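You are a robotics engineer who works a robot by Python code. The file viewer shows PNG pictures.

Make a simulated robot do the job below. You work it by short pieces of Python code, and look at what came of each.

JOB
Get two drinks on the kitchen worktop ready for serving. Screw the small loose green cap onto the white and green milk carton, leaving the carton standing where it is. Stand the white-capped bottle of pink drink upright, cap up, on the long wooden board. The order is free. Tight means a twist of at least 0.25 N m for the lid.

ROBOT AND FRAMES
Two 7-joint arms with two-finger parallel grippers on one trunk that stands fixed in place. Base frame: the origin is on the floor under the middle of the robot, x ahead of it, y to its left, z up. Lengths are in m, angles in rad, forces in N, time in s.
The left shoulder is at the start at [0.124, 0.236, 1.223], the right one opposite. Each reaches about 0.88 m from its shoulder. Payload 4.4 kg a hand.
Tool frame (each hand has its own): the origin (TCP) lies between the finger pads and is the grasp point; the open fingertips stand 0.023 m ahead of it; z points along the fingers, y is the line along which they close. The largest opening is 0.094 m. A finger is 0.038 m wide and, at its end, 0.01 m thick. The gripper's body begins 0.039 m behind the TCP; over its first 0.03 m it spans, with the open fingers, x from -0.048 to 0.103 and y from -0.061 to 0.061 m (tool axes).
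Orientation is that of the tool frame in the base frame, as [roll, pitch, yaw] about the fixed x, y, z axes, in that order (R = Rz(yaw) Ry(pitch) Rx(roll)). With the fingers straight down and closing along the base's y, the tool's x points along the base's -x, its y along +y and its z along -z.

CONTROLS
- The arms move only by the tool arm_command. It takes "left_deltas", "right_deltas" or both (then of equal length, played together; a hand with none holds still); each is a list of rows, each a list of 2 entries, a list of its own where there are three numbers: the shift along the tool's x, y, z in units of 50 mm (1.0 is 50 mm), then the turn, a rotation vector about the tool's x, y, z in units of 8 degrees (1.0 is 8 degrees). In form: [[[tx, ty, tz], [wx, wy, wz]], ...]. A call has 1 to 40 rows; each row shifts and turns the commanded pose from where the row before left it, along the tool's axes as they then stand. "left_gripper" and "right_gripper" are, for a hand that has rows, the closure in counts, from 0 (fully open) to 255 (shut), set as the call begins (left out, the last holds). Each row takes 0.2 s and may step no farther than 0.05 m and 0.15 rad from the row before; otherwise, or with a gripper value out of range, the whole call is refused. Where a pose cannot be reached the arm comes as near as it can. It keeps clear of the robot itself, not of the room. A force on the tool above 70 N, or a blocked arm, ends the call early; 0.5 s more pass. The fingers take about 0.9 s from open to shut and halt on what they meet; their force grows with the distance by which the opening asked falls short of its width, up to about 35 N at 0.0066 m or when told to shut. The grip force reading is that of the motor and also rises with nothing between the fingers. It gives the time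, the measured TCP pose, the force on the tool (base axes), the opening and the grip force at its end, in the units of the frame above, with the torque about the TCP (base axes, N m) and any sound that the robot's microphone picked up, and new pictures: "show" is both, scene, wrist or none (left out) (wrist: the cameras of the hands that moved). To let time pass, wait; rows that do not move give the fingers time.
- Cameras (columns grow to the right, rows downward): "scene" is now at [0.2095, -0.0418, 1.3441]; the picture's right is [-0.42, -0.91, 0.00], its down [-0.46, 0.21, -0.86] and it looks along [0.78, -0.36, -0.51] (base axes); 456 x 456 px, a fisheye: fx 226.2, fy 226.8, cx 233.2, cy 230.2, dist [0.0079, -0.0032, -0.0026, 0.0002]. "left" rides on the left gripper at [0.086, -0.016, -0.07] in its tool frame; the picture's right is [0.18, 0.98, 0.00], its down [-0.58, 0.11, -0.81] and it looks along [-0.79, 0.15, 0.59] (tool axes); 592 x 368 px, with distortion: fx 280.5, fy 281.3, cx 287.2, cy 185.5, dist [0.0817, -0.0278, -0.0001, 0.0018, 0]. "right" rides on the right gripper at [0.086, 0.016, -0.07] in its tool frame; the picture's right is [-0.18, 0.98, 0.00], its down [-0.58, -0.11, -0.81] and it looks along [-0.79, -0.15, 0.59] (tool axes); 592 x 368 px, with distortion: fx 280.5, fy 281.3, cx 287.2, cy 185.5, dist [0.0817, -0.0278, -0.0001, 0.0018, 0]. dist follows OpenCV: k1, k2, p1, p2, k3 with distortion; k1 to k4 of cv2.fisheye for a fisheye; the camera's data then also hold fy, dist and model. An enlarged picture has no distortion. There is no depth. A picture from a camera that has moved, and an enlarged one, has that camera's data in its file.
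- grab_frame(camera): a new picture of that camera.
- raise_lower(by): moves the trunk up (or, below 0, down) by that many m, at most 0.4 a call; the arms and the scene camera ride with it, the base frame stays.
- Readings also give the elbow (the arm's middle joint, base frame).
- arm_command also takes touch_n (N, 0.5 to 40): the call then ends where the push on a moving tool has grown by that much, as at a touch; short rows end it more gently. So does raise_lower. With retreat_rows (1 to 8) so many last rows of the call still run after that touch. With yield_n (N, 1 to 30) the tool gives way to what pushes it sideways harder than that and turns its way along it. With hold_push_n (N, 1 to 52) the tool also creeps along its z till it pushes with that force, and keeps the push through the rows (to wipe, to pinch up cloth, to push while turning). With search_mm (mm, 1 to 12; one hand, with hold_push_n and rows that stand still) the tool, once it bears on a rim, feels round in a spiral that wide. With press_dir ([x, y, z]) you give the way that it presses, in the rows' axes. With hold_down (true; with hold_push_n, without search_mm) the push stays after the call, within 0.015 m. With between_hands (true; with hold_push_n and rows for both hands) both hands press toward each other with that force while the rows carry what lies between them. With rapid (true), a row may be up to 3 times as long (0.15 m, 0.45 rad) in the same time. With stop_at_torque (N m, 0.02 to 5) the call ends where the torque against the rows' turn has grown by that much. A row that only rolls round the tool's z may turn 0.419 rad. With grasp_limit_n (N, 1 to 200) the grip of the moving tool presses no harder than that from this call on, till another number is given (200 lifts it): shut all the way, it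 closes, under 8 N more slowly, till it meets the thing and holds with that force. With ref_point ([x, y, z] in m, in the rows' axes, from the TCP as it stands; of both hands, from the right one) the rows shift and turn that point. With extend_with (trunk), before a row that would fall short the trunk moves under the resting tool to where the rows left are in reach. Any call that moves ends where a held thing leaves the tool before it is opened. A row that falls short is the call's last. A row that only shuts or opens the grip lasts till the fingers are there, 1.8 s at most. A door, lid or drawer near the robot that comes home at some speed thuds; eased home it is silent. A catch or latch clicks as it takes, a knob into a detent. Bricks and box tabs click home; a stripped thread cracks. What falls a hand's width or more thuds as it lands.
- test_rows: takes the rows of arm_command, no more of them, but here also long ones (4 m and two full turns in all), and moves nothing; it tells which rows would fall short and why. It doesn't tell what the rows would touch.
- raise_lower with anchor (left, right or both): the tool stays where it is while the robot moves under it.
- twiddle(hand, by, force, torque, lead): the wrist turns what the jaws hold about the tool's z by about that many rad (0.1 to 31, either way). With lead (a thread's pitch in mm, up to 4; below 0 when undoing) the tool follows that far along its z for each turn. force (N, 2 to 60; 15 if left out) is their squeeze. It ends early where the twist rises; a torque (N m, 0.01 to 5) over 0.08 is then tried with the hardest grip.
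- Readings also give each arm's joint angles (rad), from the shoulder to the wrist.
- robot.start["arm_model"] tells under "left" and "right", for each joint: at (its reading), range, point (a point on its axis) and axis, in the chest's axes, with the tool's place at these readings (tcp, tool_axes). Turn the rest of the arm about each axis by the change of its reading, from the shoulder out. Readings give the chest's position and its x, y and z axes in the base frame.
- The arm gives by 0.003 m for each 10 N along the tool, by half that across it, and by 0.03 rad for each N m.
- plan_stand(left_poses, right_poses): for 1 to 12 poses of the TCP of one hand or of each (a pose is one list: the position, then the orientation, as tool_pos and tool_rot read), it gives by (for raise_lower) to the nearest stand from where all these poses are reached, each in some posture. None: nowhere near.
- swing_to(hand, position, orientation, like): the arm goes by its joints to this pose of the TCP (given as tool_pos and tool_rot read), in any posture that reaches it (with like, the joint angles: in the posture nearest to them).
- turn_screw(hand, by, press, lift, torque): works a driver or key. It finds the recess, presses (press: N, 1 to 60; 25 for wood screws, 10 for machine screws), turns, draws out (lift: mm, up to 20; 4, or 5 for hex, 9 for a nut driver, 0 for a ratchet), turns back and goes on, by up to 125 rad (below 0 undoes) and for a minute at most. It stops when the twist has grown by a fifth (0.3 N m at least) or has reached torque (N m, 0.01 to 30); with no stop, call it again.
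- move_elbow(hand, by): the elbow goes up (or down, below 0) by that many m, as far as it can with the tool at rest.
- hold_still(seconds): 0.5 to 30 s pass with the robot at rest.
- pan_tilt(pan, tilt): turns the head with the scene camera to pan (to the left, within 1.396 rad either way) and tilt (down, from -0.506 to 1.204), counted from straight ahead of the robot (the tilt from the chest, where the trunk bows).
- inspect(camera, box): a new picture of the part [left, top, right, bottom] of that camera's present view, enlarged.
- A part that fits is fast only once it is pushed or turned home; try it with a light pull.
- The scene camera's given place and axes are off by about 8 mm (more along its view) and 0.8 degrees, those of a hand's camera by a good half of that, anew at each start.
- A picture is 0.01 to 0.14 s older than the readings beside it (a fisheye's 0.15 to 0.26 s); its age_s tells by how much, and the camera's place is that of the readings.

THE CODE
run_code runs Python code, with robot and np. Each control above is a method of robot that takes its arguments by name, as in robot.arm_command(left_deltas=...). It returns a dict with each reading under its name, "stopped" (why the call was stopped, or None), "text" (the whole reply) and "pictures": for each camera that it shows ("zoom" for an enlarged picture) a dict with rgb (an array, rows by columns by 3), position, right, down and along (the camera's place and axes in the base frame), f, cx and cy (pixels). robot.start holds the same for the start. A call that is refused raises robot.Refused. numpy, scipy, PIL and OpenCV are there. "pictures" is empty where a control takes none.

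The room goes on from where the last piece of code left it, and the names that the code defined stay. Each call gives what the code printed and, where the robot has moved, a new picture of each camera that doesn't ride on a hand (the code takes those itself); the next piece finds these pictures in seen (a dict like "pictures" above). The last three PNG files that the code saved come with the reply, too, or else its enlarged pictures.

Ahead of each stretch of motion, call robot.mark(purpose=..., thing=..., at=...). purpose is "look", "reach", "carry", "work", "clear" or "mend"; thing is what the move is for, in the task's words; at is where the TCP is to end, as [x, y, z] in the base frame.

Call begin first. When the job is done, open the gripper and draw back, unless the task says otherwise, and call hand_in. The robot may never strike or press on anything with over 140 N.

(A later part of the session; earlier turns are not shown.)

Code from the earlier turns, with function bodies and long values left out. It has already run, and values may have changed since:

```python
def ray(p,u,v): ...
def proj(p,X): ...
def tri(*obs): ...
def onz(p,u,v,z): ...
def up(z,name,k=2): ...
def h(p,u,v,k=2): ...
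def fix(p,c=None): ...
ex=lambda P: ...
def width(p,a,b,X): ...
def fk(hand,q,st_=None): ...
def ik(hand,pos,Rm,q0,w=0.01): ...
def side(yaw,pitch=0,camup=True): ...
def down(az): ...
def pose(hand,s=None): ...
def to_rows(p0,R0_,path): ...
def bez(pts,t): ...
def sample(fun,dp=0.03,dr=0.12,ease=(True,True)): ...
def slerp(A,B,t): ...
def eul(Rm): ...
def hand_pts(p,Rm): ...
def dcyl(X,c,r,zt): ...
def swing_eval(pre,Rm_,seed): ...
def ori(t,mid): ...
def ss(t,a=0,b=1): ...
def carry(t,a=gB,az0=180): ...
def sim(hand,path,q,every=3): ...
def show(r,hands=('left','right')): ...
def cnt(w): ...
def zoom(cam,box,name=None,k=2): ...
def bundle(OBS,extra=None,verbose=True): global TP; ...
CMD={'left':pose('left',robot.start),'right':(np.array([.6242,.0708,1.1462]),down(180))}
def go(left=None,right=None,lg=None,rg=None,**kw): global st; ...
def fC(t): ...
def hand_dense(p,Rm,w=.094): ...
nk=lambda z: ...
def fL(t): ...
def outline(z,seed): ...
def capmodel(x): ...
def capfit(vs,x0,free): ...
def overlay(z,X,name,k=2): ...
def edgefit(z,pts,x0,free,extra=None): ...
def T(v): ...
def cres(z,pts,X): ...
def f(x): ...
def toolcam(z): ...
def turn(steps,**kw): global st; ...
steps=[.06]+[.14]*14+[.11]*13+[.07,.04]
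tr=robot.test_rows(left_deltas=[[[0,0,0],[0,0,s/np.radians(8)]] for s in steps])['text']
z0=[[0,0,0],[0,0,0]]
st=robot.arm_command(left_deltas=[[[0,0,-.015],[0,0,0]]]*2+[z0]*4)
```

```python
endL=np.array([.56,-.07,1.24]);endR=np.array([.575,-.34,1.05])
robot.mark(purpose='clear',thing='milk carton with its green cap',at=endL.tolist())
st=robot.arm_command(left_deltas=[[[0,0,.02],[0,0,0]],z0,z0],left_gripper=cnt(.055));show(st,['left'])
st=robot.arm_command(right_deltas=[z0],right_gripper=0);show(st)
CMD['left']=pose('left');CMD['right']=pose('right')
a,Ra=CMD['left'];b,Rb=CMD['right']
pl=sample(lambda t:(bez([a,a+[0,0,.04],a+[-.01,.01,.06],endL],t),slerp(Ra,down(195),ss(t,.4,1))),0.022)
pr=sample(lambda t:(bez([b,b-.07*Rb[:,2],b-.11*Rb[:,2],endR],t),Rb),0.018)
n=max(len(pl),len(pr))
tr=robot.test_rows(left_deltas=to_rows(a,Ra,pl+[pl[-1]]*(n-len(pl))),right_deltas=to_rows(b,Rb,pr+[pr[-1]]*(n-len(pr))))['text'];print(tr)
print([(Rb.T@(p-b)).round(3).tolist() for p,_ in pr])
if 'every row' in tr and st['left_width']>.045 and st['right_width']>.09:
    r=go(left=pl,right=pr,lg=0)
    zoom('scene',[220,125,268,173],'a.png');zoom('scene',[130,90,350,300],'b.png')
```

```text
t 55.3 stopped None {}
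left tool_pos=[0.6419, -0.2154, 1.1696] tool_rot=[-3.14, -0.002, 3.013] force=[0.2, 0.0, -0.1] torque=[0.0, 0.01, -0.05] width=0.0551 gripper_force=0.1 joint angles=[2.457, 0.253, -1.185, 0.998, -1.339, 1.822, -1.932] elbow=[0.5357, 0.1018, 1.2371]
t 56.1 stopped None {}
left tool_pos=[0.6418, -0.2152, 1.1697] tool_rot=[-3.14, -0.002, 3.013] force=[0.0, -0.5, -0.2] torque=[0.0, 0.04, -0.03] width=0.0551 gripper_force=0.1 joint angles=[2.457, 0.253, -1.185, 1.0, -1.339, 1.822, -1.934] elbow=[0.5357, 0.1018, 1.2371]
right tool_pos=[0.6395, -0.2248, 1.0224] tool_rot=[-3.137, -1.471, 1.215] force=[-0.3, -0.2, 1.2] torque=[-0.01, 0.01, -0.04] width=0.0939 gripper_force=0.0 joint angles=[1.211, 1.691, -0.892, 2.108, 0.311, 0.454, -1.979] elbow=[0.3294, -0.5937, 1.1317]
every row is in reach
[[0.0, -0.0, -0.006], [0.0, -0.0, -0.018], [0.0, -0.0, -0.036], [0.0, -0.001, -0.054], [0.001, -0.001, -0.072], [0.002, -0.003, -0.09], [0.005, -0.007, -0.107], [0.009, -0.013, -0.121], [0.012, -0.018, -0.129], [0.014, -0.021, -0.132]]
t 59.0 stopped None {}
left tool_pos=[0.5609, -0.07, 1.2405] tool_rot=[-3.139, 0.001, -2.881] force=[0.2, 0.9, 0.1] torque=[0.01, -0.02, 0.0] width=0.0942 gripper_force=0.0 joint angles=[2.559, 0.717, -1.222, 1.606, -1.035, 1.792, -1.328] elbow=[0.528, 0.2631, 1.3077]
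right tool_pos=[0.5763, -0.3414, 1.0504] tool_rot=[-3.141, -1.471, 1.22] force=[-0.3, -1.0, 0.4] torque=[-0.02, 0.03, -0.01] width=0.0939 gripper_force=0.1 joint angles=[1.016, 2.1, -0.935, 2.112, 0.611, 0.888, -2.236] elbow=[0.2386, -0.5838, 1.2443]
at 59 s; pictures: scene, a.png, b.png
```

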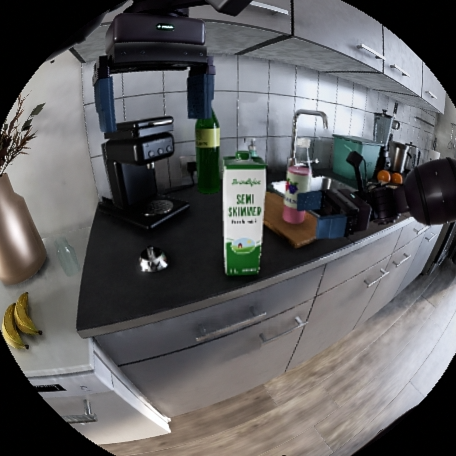

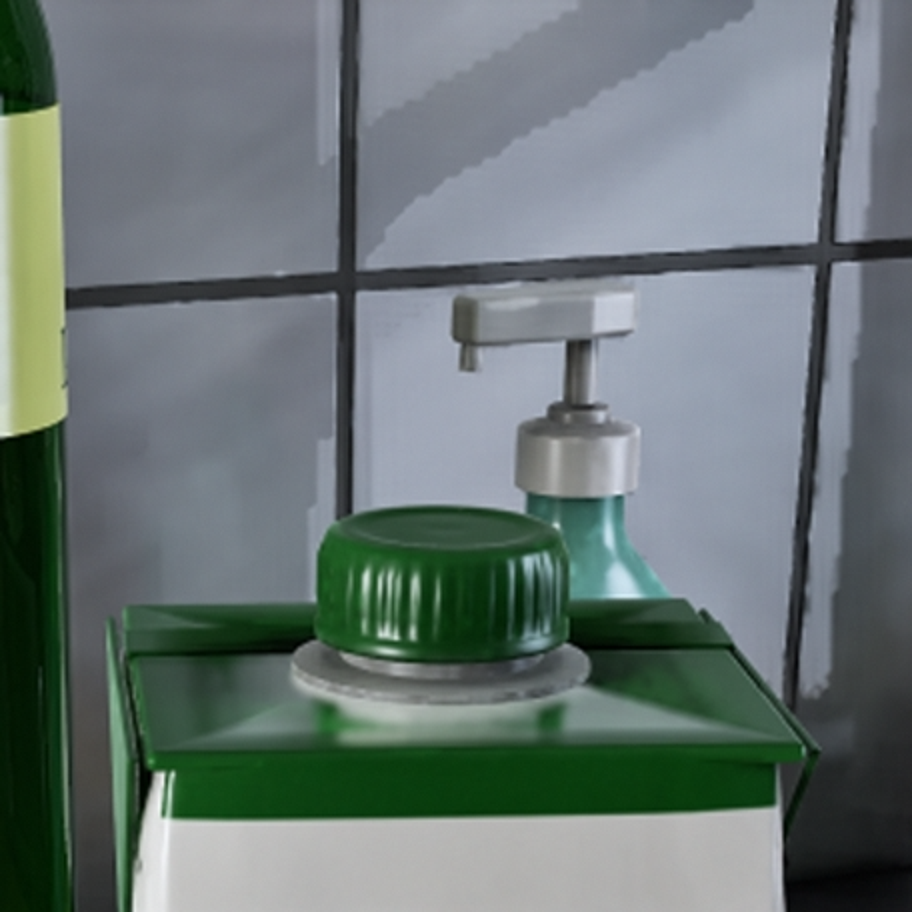

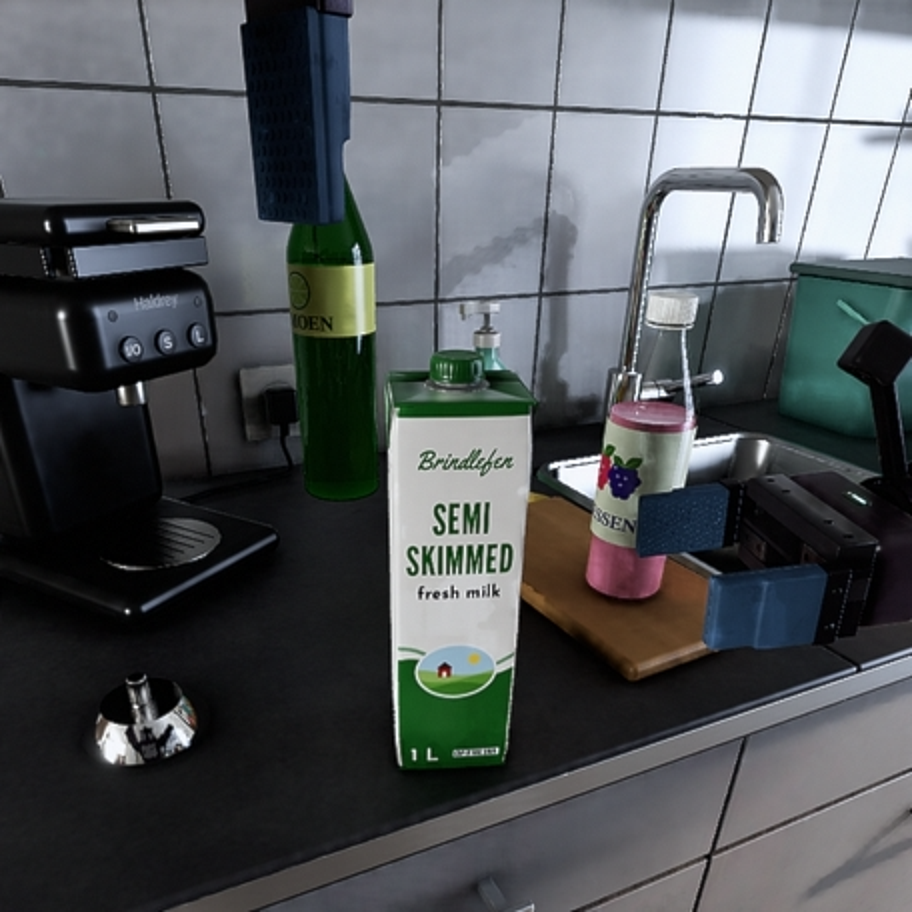

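Request:
hand_in()

```text
Handed in.
```

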